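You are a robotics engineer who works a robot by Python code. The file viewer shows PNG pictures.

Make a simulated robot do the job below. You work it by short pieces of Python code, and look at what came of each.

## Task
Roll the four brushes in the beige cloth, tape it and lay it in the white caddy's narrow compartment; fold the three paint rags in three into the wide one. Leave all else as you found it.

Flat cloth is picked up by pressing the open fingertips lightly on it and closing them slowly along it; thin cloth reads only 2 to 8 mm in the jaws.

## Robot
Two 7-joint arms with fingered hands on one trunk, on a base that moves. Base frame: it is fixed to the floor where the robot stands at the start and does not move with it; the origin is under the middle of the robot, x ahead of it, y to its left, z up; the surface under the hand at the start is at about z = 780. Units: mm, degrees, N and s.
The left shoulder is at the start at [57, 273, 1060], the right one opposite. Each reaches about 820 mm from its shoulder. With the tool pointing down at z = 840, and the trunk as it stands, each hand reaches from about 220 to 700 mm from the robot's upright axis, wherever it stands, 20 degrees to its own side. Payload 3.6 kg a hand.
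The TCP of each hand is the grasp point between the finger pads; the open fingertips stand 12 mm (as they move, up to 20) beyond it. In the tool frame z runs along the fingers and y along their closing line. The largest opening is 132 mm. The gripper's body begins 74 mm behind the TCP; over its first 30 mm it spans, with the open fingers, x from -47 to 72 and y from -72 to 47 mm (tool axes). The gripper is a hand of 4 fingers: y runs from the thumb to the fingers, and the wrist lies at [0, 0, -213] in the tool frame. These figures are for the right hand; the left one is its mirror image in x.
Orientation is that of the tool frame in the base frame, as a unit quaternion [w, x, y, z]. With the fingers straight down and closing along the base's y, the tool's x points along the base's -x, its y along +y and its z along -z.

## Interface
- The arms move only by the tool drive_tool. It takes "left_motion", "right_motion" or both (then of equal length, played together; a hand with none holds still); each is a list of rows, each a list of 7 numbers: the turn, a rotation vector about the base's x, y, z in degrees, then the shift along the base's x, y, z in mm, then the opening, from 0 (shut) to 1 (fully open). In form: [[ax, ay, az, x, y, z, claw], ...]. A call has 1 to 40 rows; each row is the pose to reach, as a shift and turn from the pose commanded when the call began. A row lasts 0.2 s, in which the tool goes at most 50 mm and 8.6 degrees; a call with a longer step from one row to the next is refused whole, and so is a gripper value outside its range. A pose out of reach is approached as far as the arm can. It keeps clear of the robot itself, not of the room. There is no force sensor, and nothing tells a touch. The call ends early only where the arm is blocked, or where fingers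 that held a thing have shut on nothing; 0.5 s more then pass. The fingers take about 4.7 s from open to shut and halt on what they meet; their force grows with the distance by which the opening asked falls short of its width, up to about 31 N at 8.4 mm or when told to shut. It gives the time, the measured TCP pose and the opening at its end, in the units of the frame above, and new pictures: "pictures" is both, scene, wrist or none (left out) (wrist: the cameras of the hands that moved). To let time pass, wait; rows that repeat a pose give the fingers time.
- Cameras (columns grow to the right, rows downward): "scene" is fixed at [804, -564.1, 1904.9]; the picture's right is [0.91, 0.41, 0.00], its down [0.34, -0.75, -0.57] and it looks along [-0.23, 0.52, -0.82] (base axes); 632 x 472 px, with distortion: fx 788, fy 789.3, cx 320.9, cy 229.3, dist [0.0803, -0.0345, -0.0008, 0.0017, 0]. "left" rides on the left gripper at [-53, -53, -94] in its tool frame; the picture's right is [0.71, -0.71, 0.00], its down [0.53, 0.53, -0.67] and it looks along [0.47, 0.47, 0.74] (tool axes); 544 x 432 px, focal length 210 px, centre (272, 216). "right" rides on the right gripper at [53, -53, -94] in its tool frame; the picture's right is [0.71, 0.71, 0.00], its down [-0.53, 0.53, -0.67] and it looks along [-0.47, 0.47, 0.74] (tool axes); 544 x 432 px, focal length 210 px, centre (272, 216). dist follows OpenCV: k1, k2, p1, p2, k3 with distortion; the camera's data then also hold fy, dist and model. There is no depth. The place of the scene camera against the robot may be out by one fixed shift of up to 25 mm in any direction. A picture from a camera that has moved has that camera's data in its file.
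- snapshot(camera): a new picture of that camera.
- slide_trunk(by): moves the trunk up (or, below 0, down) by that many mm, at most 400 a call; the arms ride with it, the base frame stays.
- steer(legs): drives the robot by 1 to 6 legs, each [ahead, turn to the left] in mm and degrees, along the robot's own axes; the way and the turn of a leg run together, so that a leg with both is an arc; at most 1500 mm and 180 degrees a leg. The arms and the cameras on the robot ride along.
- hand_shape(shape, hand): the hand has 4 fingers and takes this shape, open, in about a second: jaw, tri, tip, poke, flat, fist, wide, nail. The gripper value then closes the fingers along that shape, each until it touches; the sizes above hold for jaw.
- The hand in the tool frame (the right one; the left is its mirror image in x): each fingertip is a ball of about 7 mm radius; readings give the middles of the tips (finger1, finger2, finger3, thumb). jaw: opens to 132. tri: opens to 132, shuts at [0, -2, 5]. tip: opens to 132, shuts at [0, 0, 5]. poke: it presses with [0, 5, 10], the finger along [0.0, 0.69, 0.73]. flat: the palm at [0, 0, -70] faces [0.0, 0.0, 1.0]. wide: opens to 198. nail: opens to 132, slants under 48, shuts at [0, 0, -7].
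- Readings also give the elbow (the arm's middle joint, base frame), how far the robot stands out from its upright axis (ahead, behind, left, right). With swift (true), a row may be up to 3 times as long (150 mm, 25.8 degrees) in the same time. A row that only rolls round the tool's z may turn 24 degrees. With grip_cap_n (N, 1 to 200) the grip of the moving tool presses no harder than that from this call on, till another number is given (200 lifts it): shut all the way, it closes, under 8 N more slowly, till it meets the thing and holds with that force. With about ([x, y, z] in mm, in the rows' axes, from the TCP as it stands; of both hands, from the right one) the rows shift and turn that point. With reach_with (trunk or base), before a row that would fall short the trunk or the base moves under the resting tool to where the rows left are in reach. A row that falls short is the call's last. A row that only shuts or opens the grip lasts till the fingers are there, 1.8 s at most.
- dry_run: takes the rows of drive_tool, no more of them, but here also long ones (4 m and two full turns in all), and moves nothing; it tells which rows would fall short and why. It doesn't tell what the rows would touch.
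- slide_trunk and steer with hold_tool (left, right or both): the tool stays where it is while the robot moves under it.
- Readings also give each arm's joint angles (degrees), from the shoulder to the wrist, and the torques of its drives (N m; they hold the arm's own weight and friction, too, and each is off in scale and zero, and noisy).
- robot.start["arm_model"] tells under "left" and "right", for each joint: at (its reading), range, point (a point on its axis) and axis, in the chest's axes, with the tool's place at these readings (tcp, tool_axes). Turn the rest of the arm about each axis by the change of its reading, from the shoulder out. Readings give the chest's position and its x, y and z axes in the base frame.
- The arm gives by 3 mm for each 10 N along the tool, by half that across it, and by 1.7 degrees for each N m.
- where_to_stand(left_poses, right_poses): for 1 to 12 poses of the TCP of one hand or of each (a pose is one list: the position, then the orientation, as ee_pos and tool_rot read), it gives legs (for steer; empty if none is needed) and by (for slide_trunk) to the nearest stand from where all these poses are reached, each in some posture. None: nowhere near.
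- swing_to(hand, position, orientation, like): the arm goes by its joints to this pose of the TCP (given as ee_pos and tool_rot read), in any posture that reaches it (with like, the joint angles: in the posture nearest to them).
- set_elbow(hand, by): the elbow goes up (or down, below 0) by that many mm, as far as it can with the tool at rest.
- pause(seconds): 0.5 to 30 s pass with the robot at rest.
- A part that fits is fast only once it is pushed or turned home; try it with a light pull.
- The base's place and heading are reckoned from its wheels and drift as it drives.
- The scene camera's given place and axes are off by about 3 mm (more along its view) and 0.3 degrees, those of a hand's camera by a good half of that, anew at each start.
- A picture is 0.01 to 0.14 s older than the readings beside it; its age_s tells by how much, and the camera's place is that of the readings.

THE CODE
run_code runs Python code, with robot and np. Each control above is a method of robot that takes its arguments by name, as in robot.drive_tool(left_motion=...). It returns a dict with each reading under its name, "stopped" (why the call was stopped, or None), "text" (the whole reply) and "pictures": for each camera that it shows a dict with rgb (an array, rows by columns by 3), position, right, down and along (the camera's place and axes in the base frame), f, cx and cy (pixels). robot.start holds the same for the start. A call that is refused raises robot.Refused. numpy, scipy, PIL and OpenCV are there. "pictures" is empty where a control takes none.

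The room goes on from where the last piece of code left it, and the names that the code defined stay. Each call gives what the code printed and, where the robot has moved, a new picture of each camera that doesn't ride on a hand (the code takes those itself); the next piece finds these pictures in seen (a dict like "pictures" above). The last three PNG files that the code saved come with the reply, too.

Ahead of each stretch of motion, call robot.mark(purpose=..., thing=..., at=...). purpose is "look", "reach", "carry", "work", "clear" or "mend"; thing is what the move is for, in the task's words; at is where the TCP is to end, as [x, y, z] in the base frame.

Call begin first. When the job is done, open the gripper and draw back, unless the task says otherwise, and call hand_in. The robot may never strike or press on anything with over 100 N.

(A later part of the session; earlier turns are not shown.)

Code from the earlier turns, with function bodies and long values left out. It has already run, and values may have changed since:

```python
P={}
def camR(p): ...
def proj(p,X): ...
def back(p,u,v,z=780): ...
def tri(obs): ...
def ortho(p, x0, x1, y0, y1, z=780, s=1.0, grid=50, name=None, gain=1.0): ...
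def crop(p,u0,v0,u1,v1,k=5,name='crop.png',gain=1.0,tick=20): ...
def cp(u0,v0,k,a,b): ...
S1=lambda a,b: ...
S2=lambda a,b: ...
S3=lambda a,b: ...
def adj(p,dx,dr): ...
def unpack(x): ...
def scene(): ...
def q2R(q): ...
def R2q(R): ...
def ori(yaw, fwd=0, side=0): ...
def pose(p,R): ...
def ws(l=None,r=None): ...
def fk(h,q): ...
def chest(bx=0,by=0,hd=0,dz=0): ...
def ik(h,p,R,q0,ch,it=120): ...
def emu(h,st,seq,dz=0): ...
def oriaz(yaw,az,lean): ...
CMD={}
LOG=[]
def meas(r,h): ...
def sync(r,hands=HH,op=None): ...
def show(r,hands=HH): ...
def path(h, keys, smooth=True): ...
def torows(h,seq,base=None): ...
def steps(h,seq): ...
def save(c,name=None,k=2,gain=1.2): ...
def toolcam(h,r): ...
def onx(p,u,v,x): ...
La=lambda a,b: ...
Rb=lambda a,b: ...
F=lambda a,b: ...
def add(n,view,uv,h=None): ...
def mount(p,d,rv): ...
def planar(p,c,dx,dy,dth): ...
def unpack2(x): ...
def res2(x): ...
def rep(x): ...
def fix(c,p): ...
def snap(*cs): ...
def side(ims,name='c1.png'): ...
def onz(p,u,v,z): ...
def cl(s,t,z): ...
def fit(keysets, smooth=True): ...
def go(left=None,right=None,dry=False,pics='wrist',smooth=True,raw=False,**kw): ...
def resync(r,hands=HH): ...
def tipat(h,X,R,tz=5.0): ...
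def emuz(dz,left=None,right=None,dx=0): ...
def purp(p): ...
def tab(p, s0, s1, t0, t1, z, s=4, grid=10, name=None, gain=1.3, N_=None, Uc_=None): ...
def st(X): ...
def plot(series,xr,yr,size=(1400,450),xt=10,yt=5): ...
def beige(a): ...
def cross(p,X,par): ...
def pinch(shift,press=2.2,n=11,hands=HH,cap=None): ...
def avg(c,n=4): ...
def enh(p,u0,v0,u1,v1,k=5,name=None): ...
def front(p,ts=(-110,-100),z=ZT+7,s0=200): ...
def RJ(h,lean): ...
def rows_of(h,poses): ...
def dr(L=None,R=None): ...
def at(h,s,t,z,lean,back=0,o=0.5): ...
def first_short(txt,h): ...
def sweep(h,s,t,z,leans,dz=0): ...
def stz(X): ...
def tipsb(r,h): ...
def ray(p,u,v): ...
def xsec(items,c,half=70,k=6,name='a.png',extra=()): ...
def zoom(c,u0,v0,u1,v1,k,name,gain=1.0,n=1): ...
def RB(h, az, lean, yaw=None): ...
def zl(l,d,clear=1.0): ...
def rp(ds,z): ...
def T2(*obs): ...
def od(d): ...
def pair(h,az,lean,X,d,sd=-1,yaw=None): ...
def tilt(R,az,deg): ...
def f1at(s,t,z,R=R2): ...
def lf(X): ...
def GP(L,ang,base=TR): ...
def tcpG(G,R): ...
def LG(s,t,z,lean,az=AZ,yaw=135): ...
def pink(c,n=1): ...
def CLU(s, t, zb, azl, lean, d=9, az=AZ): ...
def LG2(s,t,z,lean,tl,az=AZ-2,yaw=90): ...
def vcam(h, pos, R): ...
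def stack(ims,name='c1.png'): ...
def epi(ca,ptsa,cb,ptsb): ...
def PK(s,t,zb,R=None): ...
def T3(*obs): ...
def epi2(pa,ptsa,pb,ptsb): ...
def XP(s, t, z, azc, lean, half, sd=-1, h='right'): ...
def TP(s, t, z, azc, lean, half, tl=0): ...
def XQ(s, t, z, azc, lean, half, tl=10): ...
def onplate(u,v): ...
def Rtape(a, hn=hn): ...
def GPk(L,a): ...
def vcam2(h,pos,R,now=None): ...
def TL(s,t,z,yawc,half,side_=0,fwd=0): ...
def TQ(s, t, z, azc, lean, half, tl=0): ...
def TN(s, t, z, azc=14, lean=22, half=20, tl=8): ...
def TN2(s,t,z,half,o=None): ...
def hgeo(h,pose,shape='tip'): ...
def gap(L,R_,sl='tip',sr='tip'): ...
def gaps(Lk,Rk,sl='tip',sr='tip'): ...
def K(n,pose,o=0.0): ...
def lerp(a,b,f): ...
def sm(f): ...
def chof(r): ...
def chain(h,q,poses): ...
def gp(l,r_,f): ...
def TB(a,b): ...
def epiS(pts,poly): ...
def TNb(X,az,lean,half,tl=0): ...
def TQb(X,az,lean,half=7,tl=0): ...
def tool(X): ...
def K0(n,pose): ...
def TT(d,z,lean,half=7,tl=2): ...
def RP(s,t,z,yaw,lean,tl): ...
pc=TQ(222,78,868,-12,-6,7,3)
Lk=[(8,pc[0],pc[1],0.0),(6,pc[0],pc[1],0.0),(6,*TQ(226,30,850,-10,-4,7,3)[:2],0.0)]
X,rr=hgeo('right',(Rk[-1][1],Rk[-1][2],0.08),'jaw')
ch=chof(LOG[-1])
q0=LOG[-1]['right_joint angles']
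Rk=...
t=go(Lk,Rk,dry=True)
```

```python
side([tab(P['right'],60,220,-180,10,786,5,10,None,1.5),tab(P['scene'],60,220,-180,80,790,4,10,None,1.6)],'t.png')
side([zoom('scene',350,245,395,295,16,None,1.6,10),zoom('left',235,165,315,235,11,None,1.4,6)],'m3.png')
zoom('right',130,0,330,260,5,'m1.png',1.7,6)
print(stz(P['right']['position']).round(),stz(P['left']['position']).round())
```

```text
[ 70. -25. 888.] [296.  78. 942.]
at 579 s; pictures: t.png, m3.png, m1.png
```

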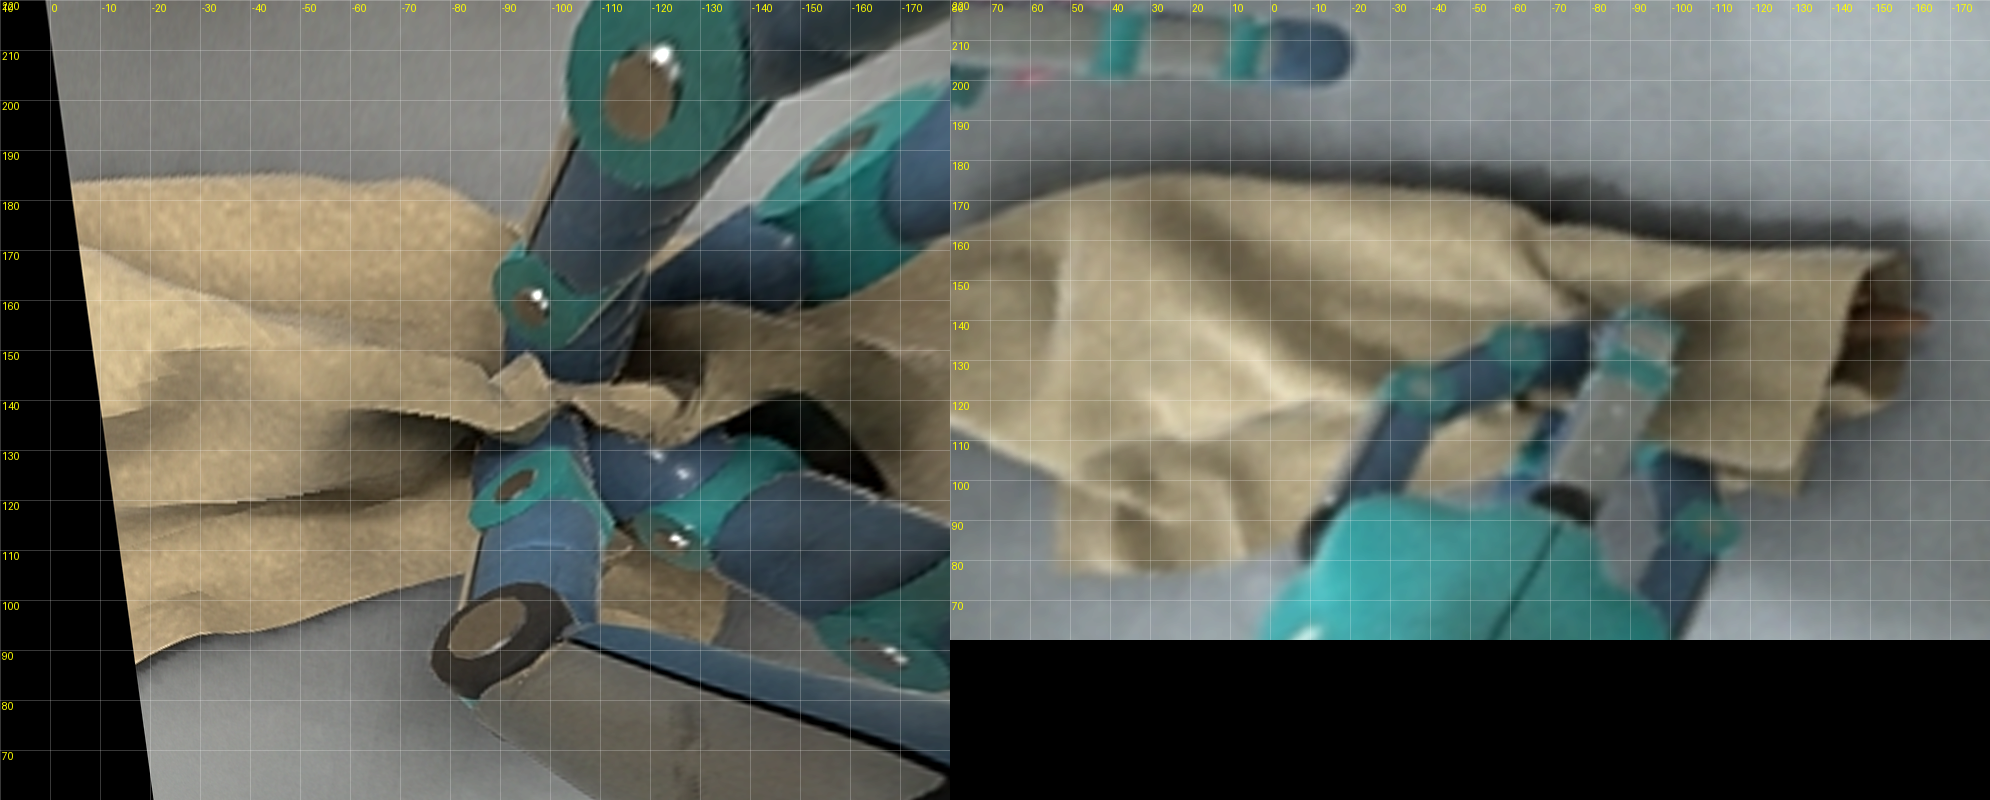

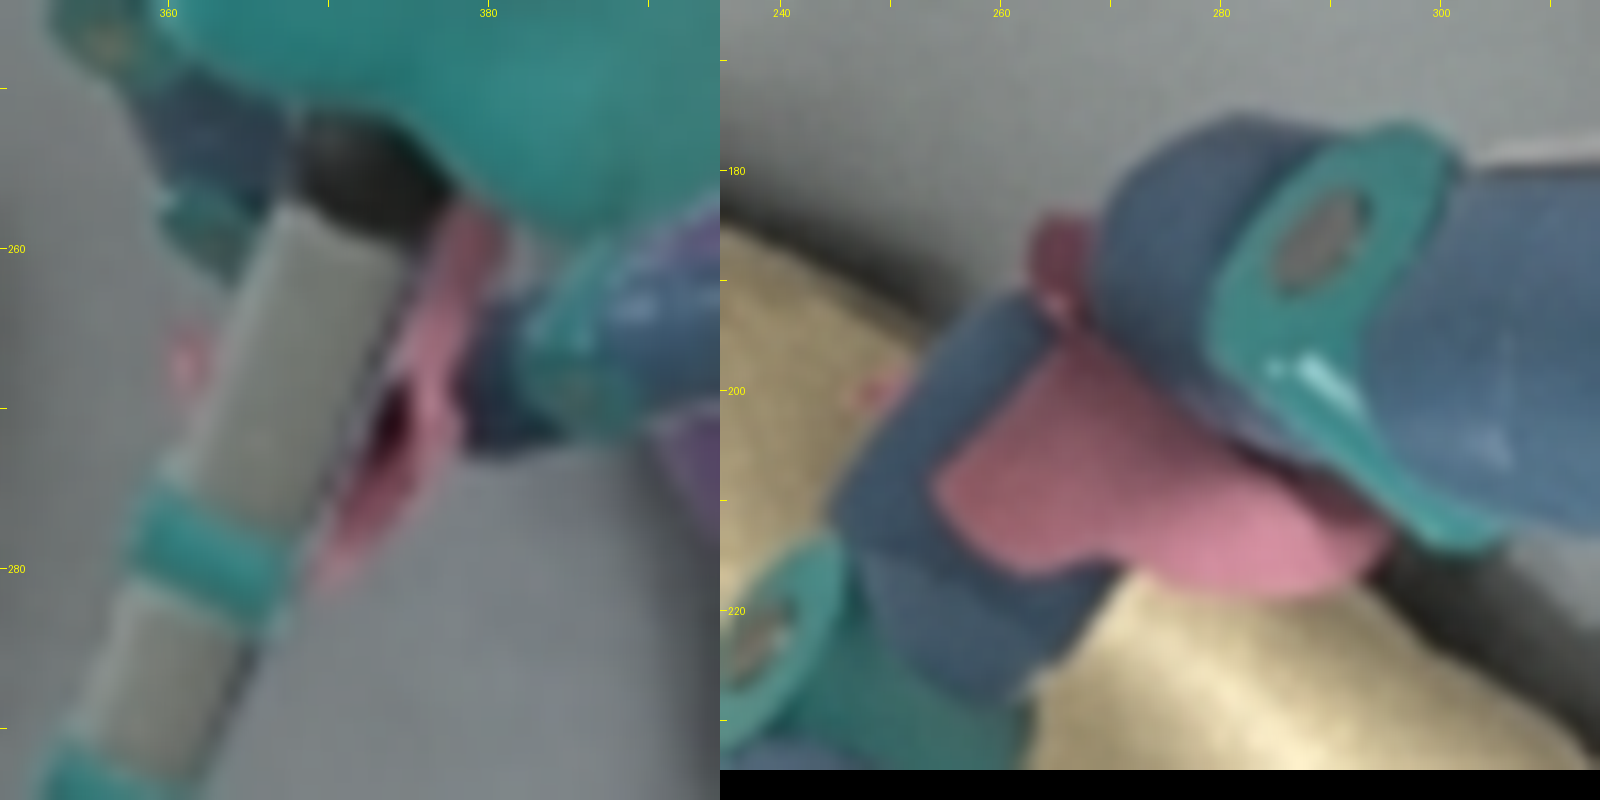

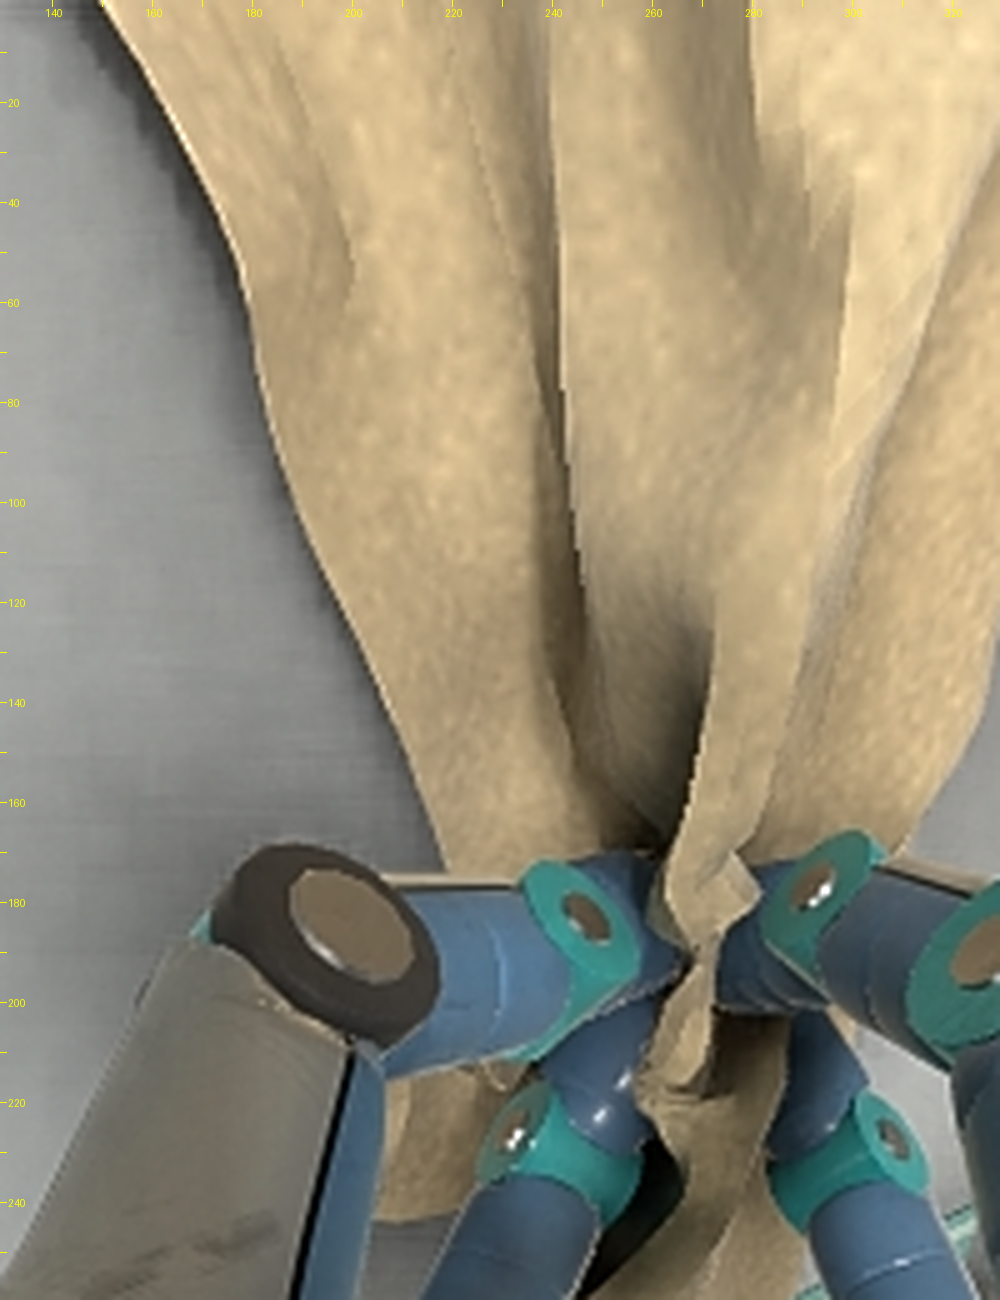

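```python
Rk=[(4,*RP(142,-92,834,4,-12,0),0.0),(4,*RP(176,-90,838,6,12,0),0.0),(4,*RP(205,-88,820,8,28,0),0.0),(4,*RP(222,-87,804,8,32,0),0.0)]
pc=TQ(196,112,905,-6,12,7,3)
Lk=[(8,pc[0],pc[1],0.0)]
gaps(Lk,[(k[0],k[1],k[2],0.08) for k in Rk],'tip','jaw'); t=go(Lk,Rk,dry=True)
if t.startswith('every'):
    robot.mark(purpose="work",thing="beige cloth roll",at=[float(x) for x in Rk[-1][1]])
    r=go(Lk,Rk)
    if r['stopped']: resync(r)
    snap()
    side([zoom('scene',270,215,420,400,5,None,1.6,6),zoom('left',160,120,440,330,4,None,1.3,4)],'m3.png')
    zoom('right',130,0,460,300,3,'m1.png',1.5,4)
```

```text
[59.2, 50.2, 43.7, 41.2, 37.4, 21.4, 12.7, 18.6, 21.2, 26.7, 33.5, 41.3, 46.9, 52.6, 58.0, 63.0]
16 rows {'left': (np.float64(13.0), np.float64(2.1)), 'right': (np.float64(9.6), np.float64(6.0))}
every row is in reach
left fingertips at the last pose, as now bent (base frame): [[596.0, 219.0, 902.0], [591.0, 145.0, 907.0], [596.0, 64.0, 912.0], [603.0, 145.0, 908.0]]
right fingertips at the last pose, as now bent (base frame): [[646.0, -44.0, 798.0], [650.0, -57.0, 796.0], [640.0, -57.0, 804.0], [634.0, -46.0, 804.0]]
t 582.5 stopped None
left pos [594.7 145.1 910. ] d [-0.6  0.4  0.1] rot err [-0.1  0.3 -0.1] w 7.8 q [120.  45. -82.  93. -74.  82.  65.] tq [13.03, 3.05, 4.87, -2.68, -0.02, -0.09, 0.12]
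   tips [[-75.0, 0.1, 3.6], [-0.1, 4.2, 2.0], [81.1, -0.8, 1.5], [-0.3, -6.7, 2.6]]
right pos [643.3 -50.5 808.1] d [-1.  -0.1  4.1] rot err [-0.2  0.2 -0.1] w 7.8 q [ 111.   30. -104.   50.  137. -106.   78.] tq [14.79, 4.6, 0.79, -1.83, -0.48, 0.71, -0.04]
   tips [[7.0, 0.0, 4.0], [-0.2, 9.8, 5.0], [-7.0, 0.1, 4.4], [0.0, -10.7, 5.2]]
at 582 s; pictures: scene, m3.png, m1.png
```

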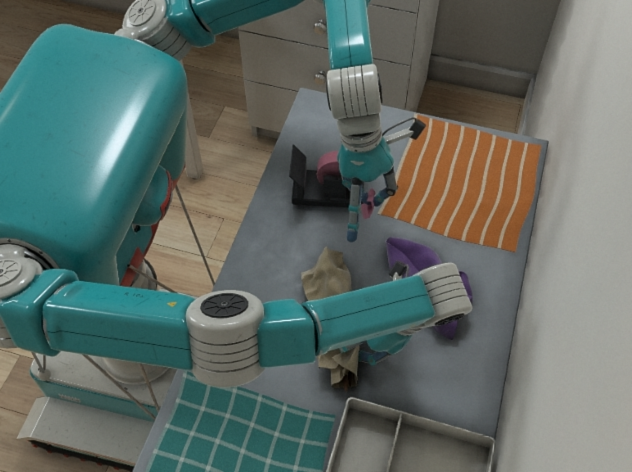

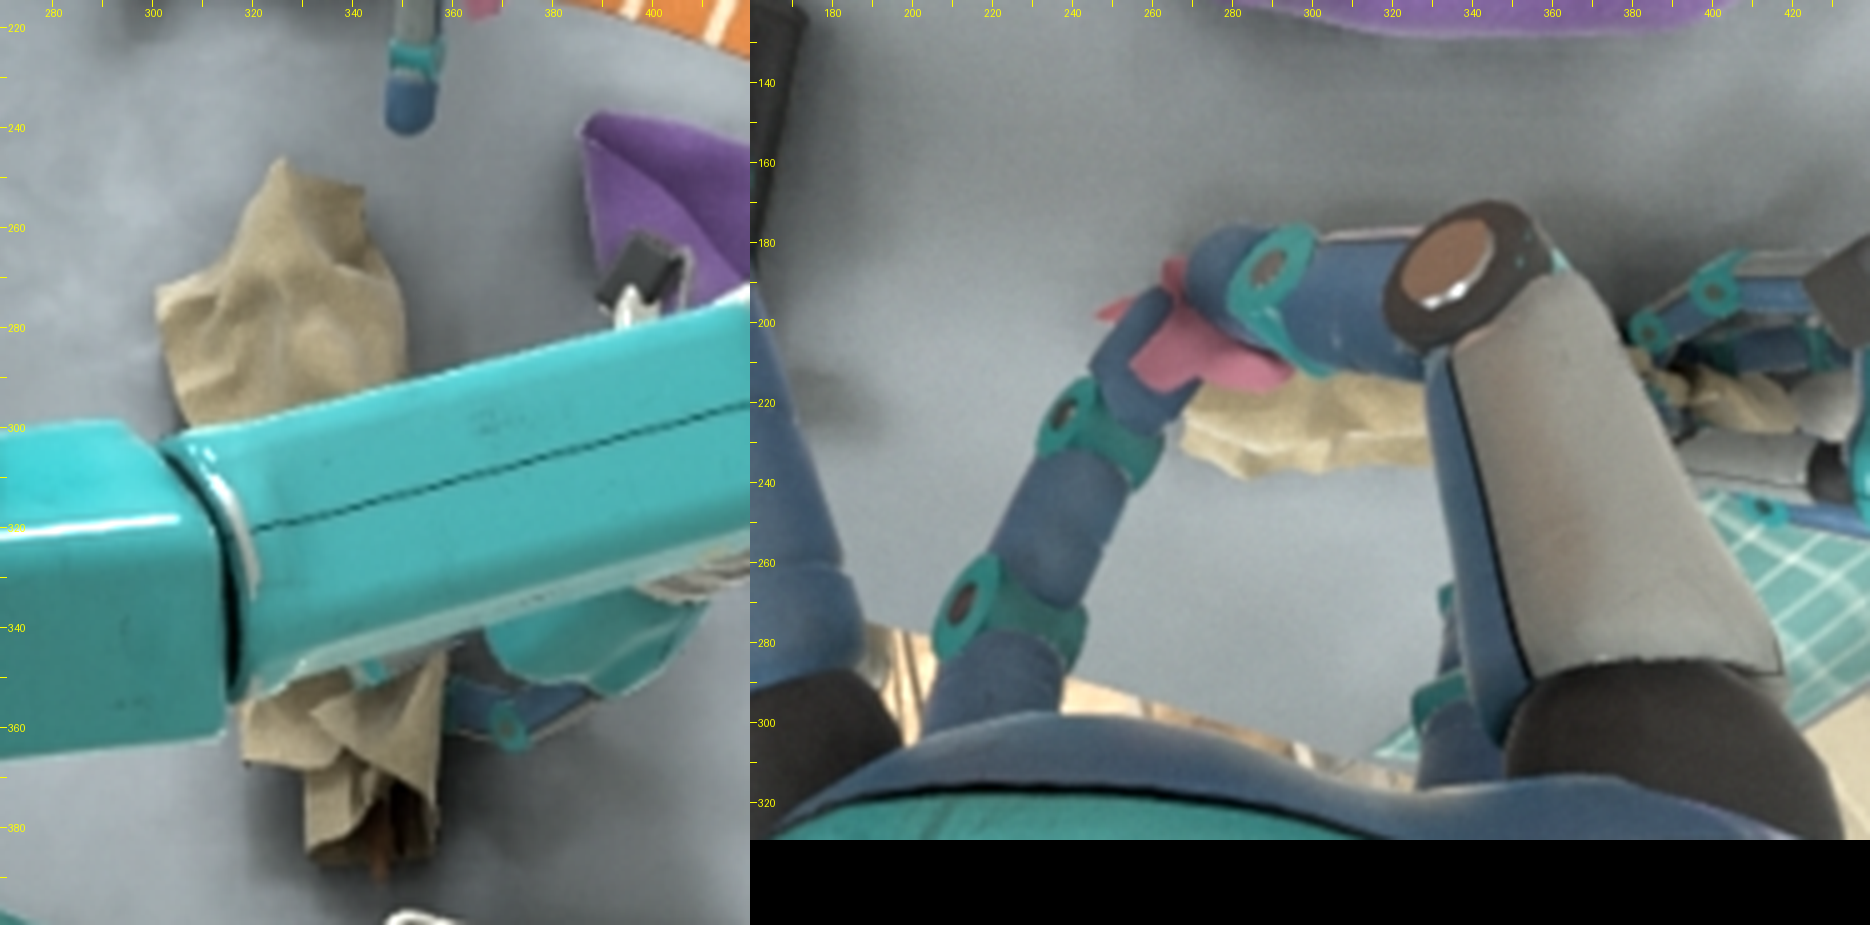

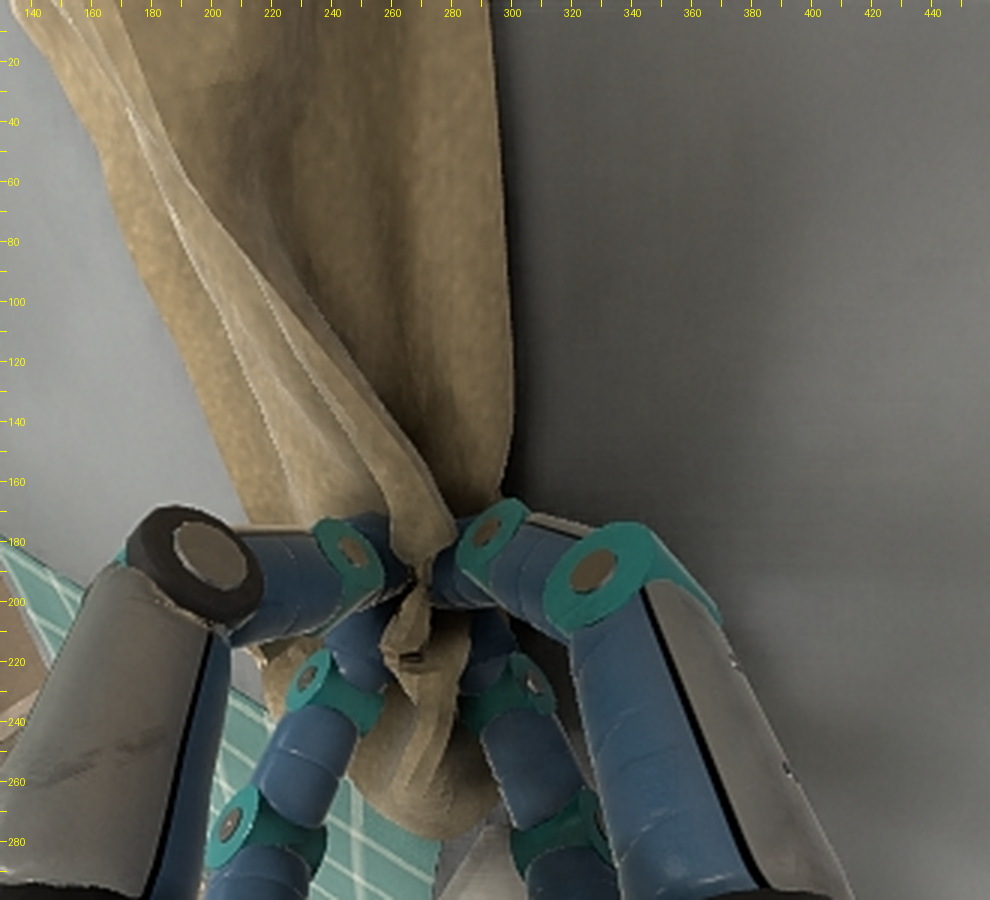

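```python
import inspect
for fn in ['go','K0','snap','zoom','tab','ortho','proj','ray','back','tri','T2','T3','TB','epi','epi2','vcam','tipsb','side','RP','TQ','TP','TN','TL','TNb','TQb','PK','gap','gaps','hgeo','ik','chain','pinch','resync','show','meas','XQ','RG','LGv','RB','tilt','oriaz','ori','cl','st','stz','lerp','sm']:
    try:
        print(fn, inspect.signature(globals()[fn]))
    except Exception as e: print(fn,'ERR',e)
snap()
print(P.keys())
from PIL import Image
for c in P: Image.fromarray(P[c]['rgb']).resize((P[c]['rgb'].shape[1]*2,P[c]['rgb'].shape[0]*2),Image.LANCZOS).save(f'c_{c}.png')
```

```text
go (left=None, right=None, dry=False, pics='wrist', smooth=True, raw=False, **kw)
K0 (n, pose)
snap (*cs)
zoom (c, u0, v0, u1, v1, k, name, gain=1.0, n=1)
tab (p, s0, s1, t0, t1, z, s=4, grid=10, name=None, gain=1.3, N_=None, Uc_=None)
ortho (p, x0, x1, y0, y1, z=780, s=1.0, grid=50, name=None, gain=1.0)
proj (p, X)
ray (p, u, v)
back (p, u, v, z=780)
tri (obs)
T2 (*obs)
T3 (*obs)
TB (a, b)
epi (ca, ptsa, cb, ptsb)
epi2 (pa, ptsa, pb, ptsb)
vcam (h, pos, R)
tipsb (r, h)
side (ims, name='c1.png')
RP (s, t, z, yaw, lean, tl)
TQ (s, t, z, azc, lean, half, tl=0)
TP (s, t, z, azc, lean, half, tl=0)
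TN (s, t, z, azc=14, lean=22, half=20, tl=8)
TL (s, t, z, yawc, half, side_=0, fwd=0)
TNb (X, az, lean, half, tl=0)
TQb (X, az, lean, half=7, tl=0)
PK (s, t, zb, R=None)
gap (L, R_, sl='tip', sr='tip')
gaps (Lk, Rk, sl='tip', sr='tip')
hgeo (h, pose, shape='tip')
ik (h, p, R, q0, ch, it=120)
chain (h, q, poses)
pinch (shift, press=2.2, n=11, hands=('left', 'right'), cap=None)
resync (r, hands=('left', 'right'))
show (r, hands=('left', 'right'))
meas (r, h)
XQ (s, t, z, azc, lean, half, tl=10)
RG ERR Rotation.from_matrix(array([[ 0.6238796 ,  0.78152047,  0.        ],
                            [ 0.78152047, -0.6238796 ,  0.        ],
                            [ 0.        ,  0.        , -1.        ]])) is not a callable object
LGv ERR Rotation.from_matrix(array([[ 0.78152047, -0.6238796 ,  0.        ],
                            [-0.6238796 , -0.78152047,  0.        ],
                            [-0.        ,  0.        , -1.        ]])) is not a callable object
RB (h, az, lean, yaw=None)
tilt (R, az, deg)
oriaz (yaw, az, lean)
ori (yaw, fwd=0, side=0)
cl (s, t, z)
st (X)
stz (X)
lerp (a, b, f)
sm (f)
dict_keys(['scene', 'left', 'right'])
at 582 s; pictures: c_scene.png, c_left.png, c_right.png
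```

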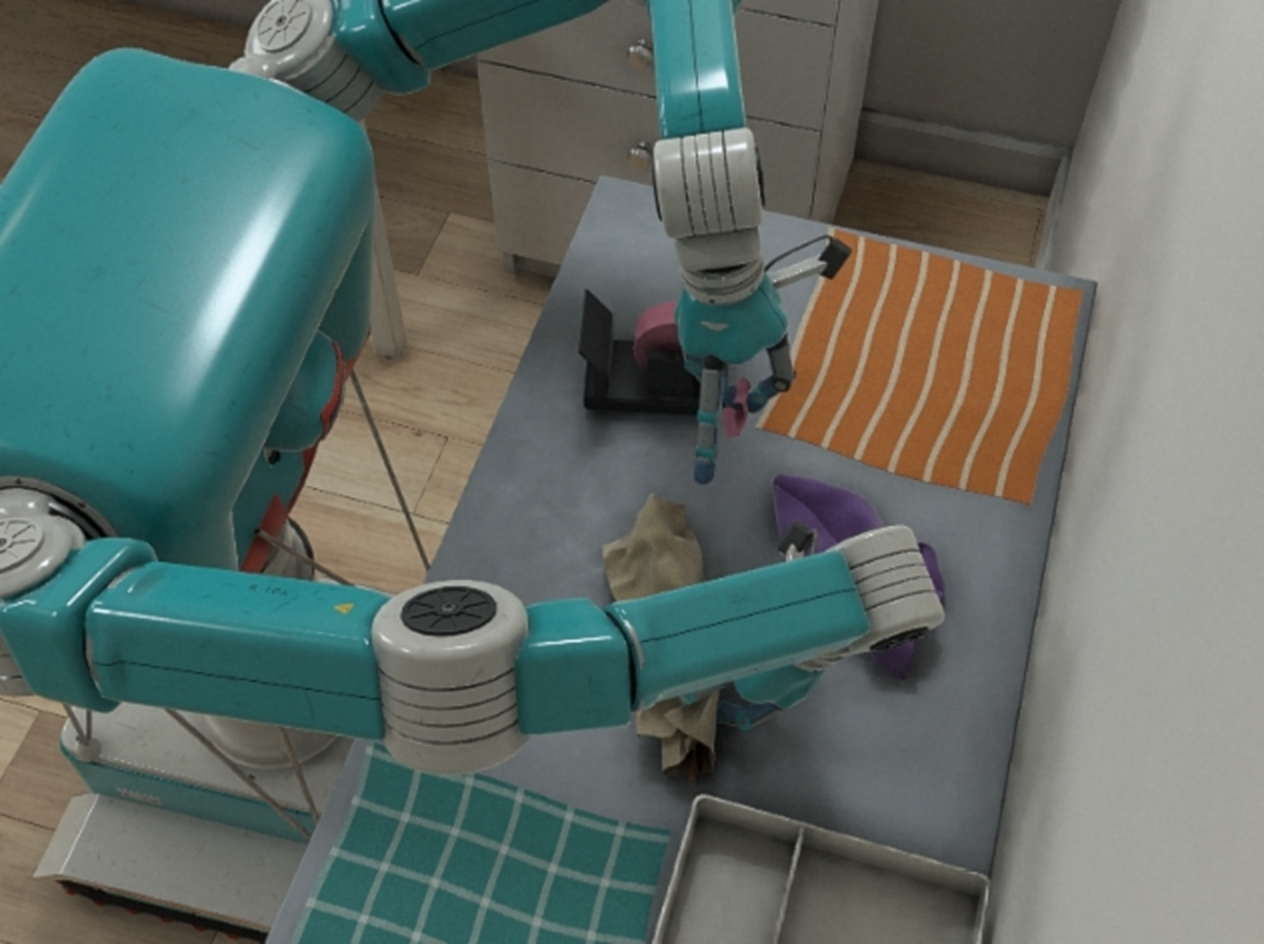

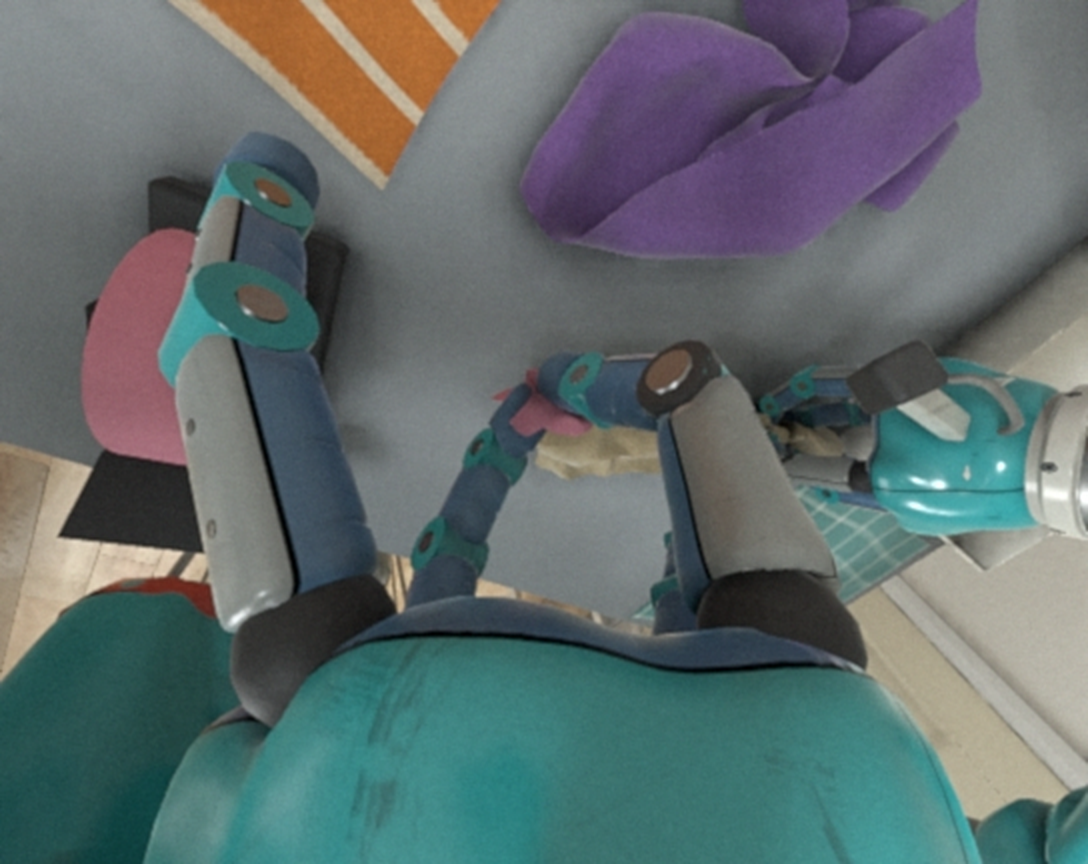

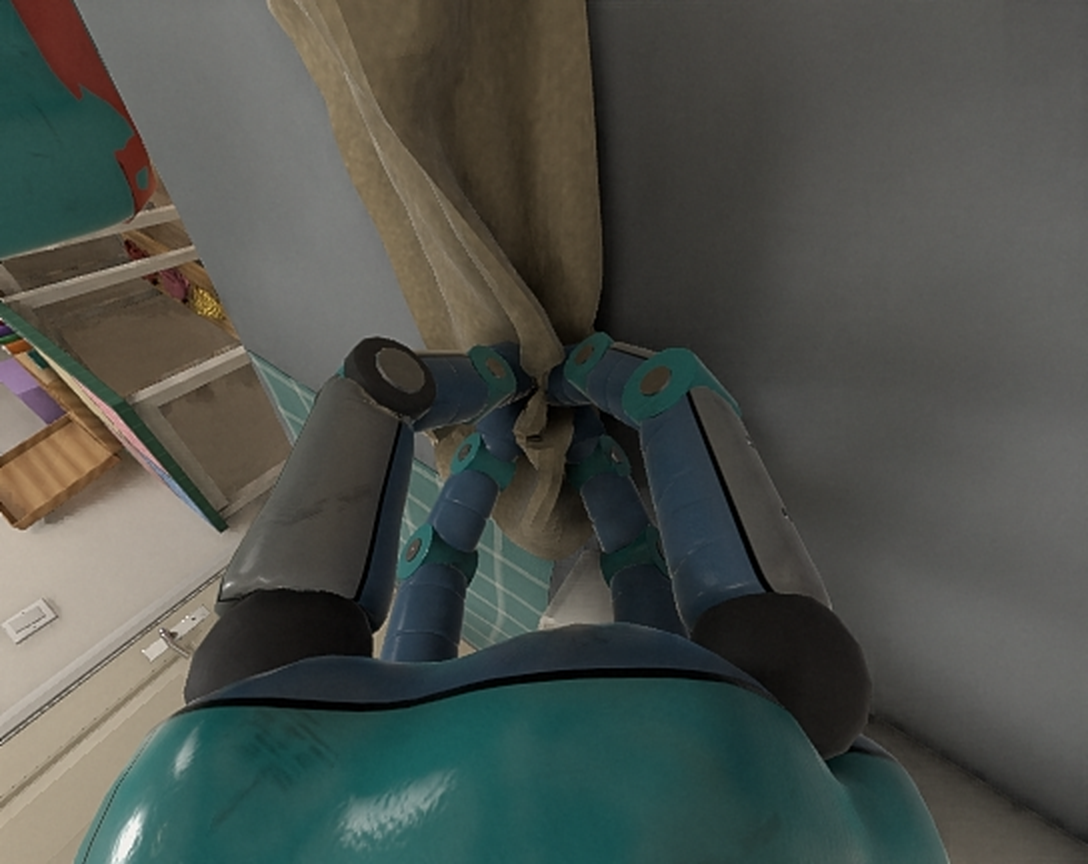

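```python
zoom('right',110,0,350,240,5,'m1.png',1.5,3)
zoom('scene',285,235,385,400,7,'m2.png',1.5,4)
zoom('left',230,160,440,260,6,'m3.png',1.3,3)
print(CMD)
for c in P: print(c,{k:(np.round(v,3) if k!='rgb' and not isinstance(v,str) else None) for k,v in P[c].items() if k in('position','right','down','along')})
```

```text
{'left': [array([595.25267169, 144.69861544, 909.88403542]), Rotation.from_matrix(array([[ 0.00697169, -0.9780478 ,  0.20826401],
                            [-0.9986052 , -0.01770969, -0.04973956],
                            [ 0.05233596, -0.20762676, -0.97680708]])), 0.0], 'right': [array([644.31427516, -50.41170602, 804.        ]), Rotation.from_matrix(array([[ 0.40497081,  0.75667143, -0.51327088],
                            [ 0.83402124, -0.5357622 , -0.13178556],
                            [-0.37470951, -0.37470951, -0.8480481 ]])), 0.0]}
scene {'position': array([ 823.72 , -572.203, 1908.418]), 'right': array([0.916, 0.401, 0.001]), 'down': array([ 0.33 , -0.753, -0.569]), 'along': array([-0.228,  0.521, -0.823])}
left {'position': array([ 626.734,  204.794, 1009.716]), 'right': array([ 0.697, -0.693,  0.184]), 'down': array([-0.647, -0.498,  0.577]), 'along': array([-0.309, -0.521, -0.796])}
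right {'position': array([673.901,  32.787, 886.777]), 'right': array([ 0.819,  0.206, -0.535]), 'down': array([ 0.531, -0.625,  0.572]), 'along': array([-0.216, -0.753, -0.622])}
at 582 s; pictures: m1.png, m2.png, m3.png
```

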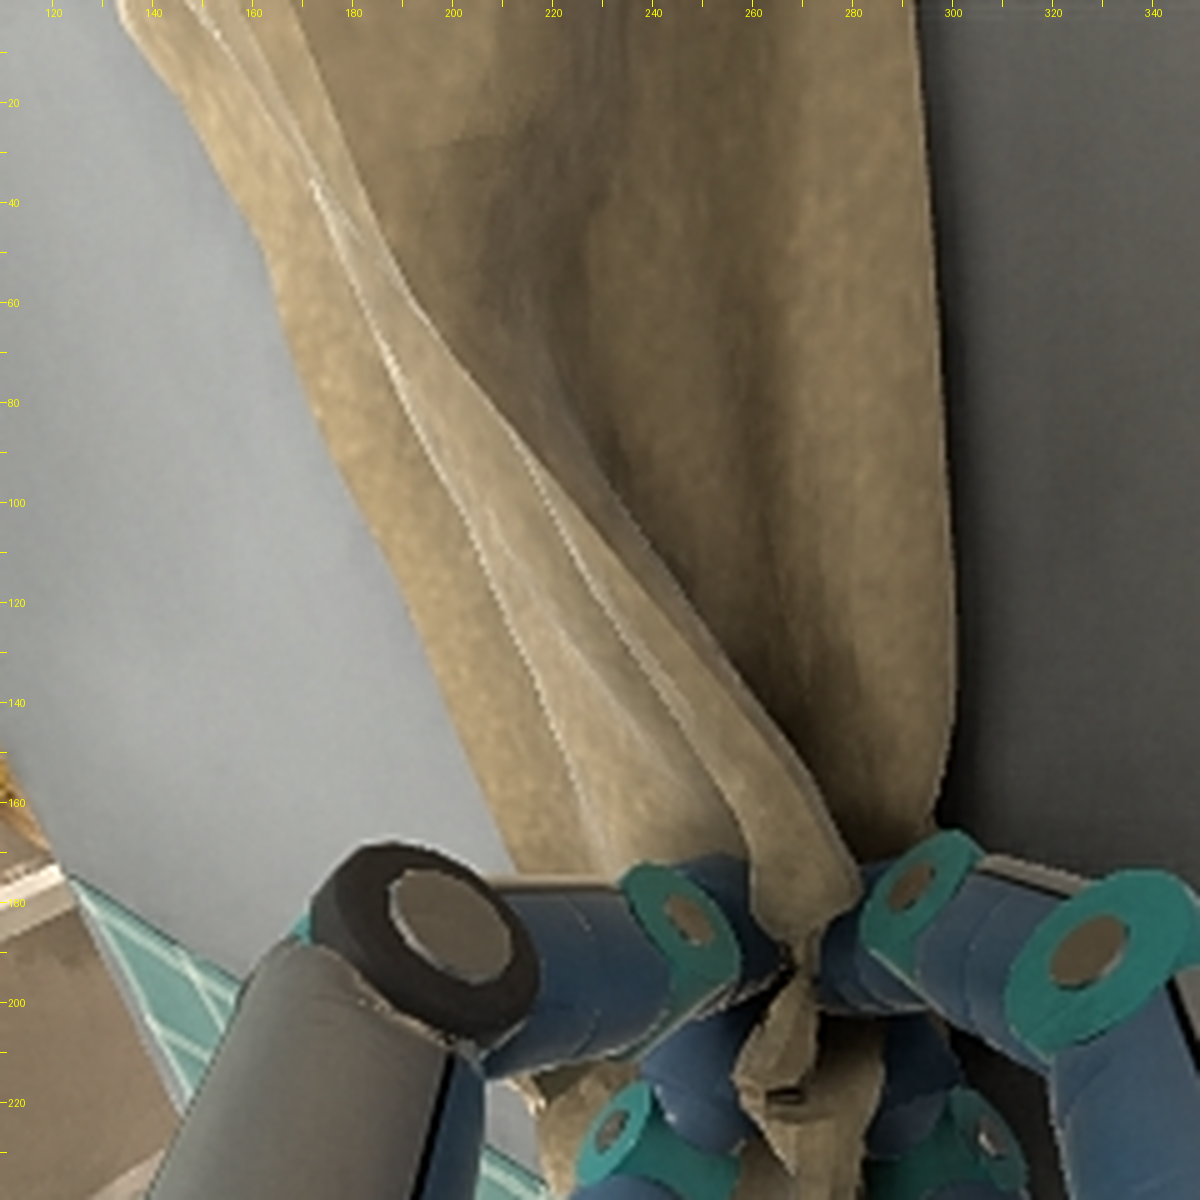

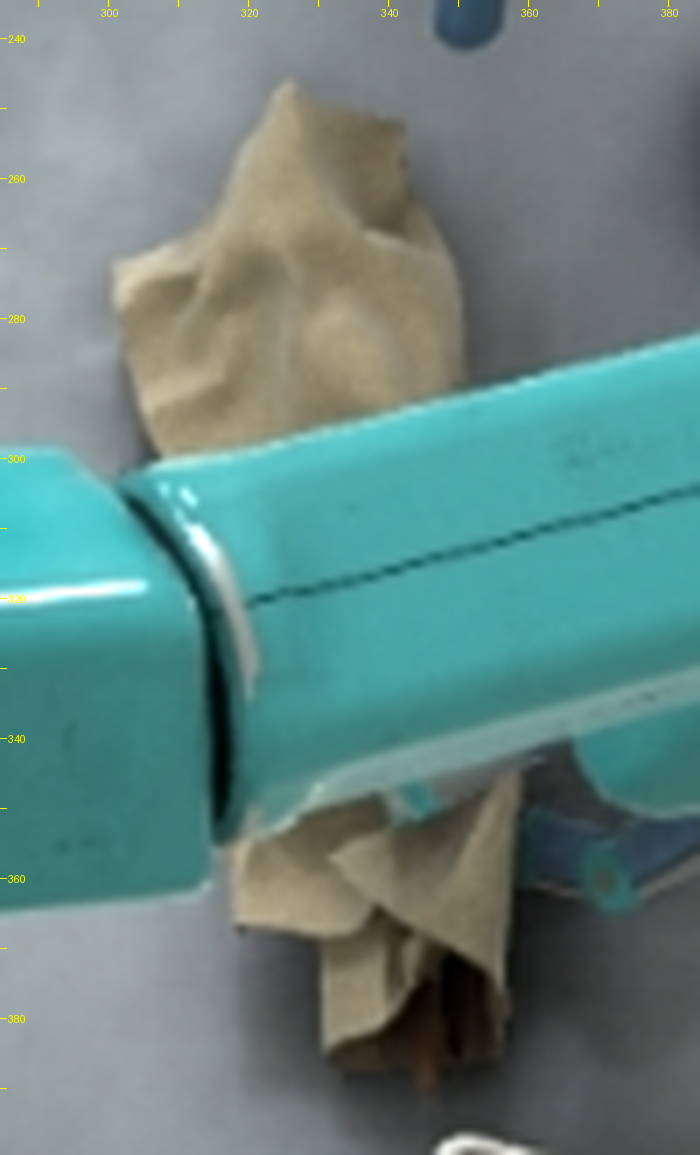

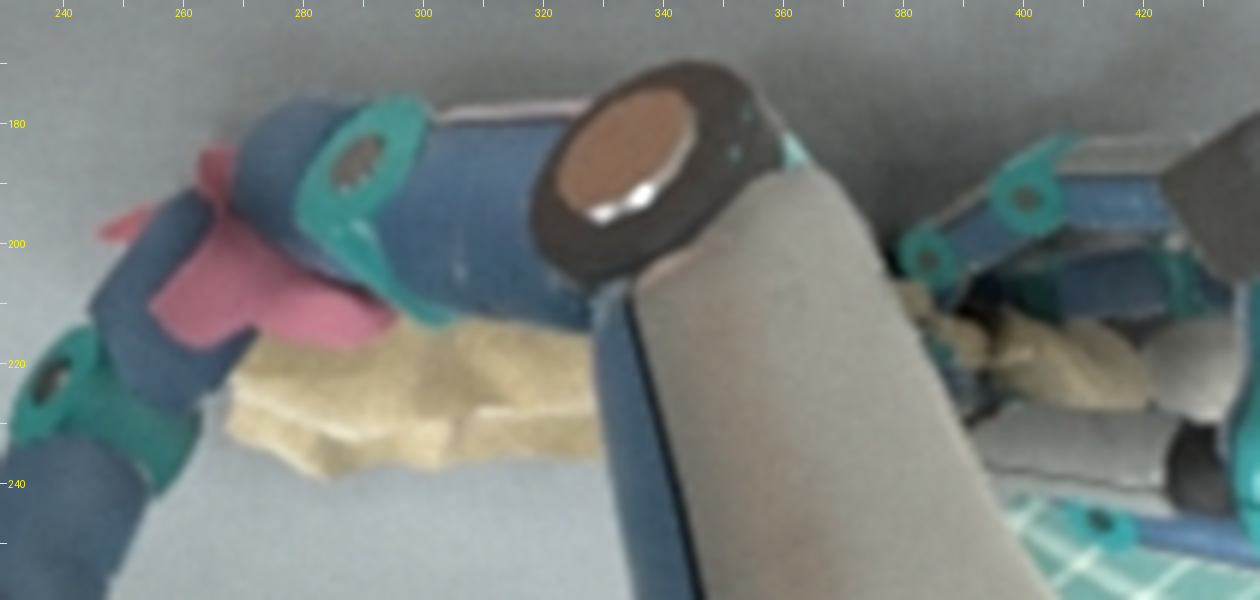

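```python
zoom('scene',345,175,400,230,16,'m1.png',1.4,8)
zoom('left',235,170,310,235,13,'m2.png',1.3,8)
def sv(X): return np.round(stz(X),1)
print('Rcam',sv(P['right']['position']),'Lcam',sv(P['left']['position']))
for nm,pts in (('sil',[(133,3),(147,22),(163,55),(185,108),(200,143),(213,174)]),('bright',[(150,3),(172,35),(190,75),(205,105),(220,140),(232,172)]),('far',[(292,3),(297,70),(301,130),(297,160)])):
    print(nm)
    for u,v in pts: print('  ',(u,v),[tuple(sv(back(P['right'],u,v,z))[:2]) for z in (786,795,805,815)])
for nm,pts in (('Lsil',[(268,231),(283,239),(303,237),(329,236)]),('Lbright',[(270,226),(290,232),(310,229),(329,227)])):
    print(nm)
    for u,v in pts: print('  ',(u,v),[tuple(sv(back(P['left'],u,v,z))[:2]) for z in (786,795,805,815)])
print('scene')
for u,v in [(301,273),(304,290),(307,299),(318,356),(318,367),(331,384),(356,384),(358,346),(351,290),(326,246),(342,252)]: print('  ',(u,v),[tuple(sv(back(P['scene'],u,v,z))[:2]) for z in (786,795,805,815)])
```

```text
Rcam [260.7  -7.6 886.8] Lcam [ 233.   168.6 1009.7]
sil
   (133, 3) [(np.float64(104.2), np.float64(-20.7)), (np.float64(118.2), np.float64(-19.6)), (np.float64(133.7), np.float64(-18.3)), (np.float64(149.3), np.float64(-17.0))]
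   (147, 22) [(np.float64(113.0), np.float64(-27.5)), (np.float64(126.2), np.float64(-25.7)), (np.float64(140.8), np.float64(-23.8)), (np.float64(155.5), np.float64(-21.8))]
   (163, 55) [(np.float64(121.2), np.float64(-41.4)), (np.float64(133.6), np.float64(-38.4)), (np.float64(147.5), np.float64(-35.0)), (np.float64(161.3), np.float64(-31.7))]
   (185, 108) [(np.float64(132.9), np.float64(-68.9)), (np.float64(144.3), np.float64(-63.4)), (np.float64(157.0), np.float64(-57.3)), (np.float64(169.7), np.float64(-51.2))]
   (200, 143) [(np.float64(142.9), np.float64(-91.0)), (np.float64(153.4), np.float64(-83.5)), (np.float64(165.1), np.float64(-75.3)), (np.float64(176.8), np.float64(-67.0))]
   (213, 174) [(np.float64(153.1), np.float64(-114.3)), (np.float64(162.7), np.float64(-104.8)), (np.float64(173.4), np.float64(-94.2)), (np.float64(184.1), np.float64(-83.6))]
bright
   (150, 3) [(np.float64(119.5), np.float64(-19.1)), (np.float64(132.1), np.float64(-18.0)), (np.float64(146.1), np.float64(-16.9)), (np.float64(160.1), np.float64(-15.8))]
   (172, 35) [(np.float64(132.8), np.float64(-30.2)), (np.float64(144.2), np.float64(-28.2)), (np.float64(156.9), np.float64(-26.0)), (np.float64(169.6), np.float64(-23.7))]
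   (190, 75) [(np.float64(142.8), np.float64(-47.1)), (np.float64(153.3), np.float64(-43.6)), (np.float64(165.0), np.float64(-39.7)), (np.float64(176.7), np.float64(-35.8))]
   (205, 105) [(np.float64(152.7), np.float64(-61.3)), (np.float64(162.3), np.float64(-56.5)), (np.float64(173.0), np.float64(-51.2)), (np.float64(183.8), np.float64(-45.9))]
   (220, 140) [(np.float64(163.5), np.float64(-80.9)), (np.float64(172.2), np.float64(-74.4)), (np.float64(181.8), np.float64(-67.1)), (np.float64(191.5), np.float64(-59.8))]
   (232, 172) [(np.float64(173.4), np.float64(-102.7)), (np.float64(181.2), np.float64(-94.2)), (np.float64(189.9), np.float64(-84.8)), (np.float64(198.5), np.float64(-75.4))]
far
   (292, 3) [(np.float64(205.7), np.float64(-9.6)), (np.float64(210.6), np.float64(-9.4)), (np.float64(216.1), np.float64(-9.2)), (np.float64(221.5), np.float64(-9.0))]
   (297, 70) [(np.float64(212.5), np.float64(-29.8)), (np.float64(216.8), np.float64(-27.8)), (np.float64(221.6), np.float64(-25.6)), (np.float64(226.4), np.float64(-23.4))]
   (301, 130) [(np.float64(220.5), np.float64(-54.3)), (np.float64(224.1), np.float64(-50.1)), (np.float64(228.1), np.float64(-45.5)), (np.float64(232.0), np.float64(-40.9))]
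   (297, 160) [(np.float64(222.0), np.float64(-71.3)), (np.float64(225.5), np.float64(-65.7)), (np.float64(229.3), np.float64(-59.3)), (np.float64(233.1), np.float64(-53.0))]
Lsil
   (268, 231) [(np.float64(107.1), np.float64(21.2)), (np.float64(112.2), np.float64(27.1)), (np.float64(117.8), np.float64(33.7)), (np.float64(123.5), np.float64(40.3))]
   (283, 239) [(np.float64(106.4), np.float64(-7.9)), (np.float64(111.5), np.float64(-0.8)), (np.float64(117.1), np.float64(7.1)), (np.float64(122.8), np.float64(15.0))]
   (303, 237) [(np.float64(124.8), np.float64(-32.5)), (np.float64(129.1), np.float64(-24.4)), (np.float64(133.9), np.float64(-15.5)), (np.float64(138.8), np.float64(-6.5))]
   (329, 236) [(np.float64(147.3), np.float64(-68.4)), (np.float64(150.8), np.float64(-58.9)), (np.float64(154.6), np.float64(-48.3)), (np.float64(158.4), np.float64(-37.7))]
Lbright
   (270, 226) [(np.float64(115.6), np.float64(24.3)), (np.float64(120.4), np.float64(30.1)), (np.float64(125.6), np.float64(36.5)), (np.float64(130.8), np.float64(43.0))]
   (290, 232) [(np.float64(121.9), np.float64(-8.2)), (np.float64(126.4), np.float64(-1.1)), (np.float64(131.4), np.float64(6.8)), (np.float64(136.3), np.float64(14.7))]
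   (310, 229) [(np.float64(141.6), np.float64(-31.1)), (np.float64(145.3), np.float64(-23.0)), (np.float64(149.4), np.float64(-14.1)), (np.float64(153.4), np.float64(-5.2))]
   (329, 227) [(np.float64(159.6), np.float64(-54.6)), (np.float64(162.6), np.float64(-45.6)), (np.float64(165.9), np.float64(-35.6)), (np.float64(169.1), np.float64(-25.6))]
scene
   (301, 273) [(np.float64(107.3), np.float64(21.6)), (np.float64(109.2), np.float64(16.4)), (np.float64(111.3), np.float64(10.7)), (np.float64(113.4), np.float64(4.9))]
   (304, 290) [(np.float64(122.2), np.float64(-7.9)), (np.float64(123.9), np.float64(-12.9)), (np.float64(125.9), np.float64(-18.4)), (np.float64(127.8), np.float64(-23.9))]
   (307, 299) [(np.float64(132.0), np.float64(-22.6)), (np.float64(133.7), np.float64(-27.4)), (np.float64(135.6), np.float64(-32.8)), (np.float64(137.5), np.float64(-38.2))]
   (318, 356) [(np.float64(179.4), np.float64(-114.0)), (np.float64(180.7), np.float64(-118.1)), (np.float64(182.2), np.float64(-122.6)), (np.float64(183.6), np.float64(-127.2))]
   (318, 367) [(np.float64(184.9), np.float64(-131.6)), (np.float64(186.2), np.float64(-135.6)), (np.float64(187.6), np.float64(-140.0)), (np.float64(189.0), np.float64(-144.4))]
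   (331, 384) [(np.float64(212.1), np.float64(-152.3)), (np.float64(213.2), np.float64(-156.1)), (np.float64(214.3), np.float64(-160.4)), (np.float64(215.5), np.float64(-164.6))]
   (356, 384) [(np.float64(248.4), np.float64(-141.0)), (np.float64(249.2), np.float64(-144.9)), (np.float64(250.0), np.float64(-149.2)), (np.float64(250.8), np.float64(-153.5))]
   (358, 346) [(np.float64(234.2), np.float64(-79.0)), (np.float64(235.1), np.float64(-83.3)), (np.float64(236.0), np.float64(-88.2)), (np.float64(237.0), np.float64(-93.1))]
   (351, 290) [(np.float64(195.9), np.float64(15.0)), (np.float64(197.1), np.float64(9.9)), (np.float64(198.4), np.float64(4.2)), (np.float64(199.7), np.float64(-1.5))]
   (326, 246) [(np.float64(131.3), np.float64(85.5)), (np.float64(133.0), np.float64(79.8)), (np.float64(134.9), np.float64(73.5)), (np.float64(136.8), np.float64(67.2))]
   (342, 252) [(np.float64(160.8), np.float64(81.9)), (np.float64(162.3), np.float64(76.3)), (np.float64(163.9), np.float64(70.0)), (np.float64(165.5), np.float64(63.7))]
at 582 s; pictures: m1.png, m2.png
```

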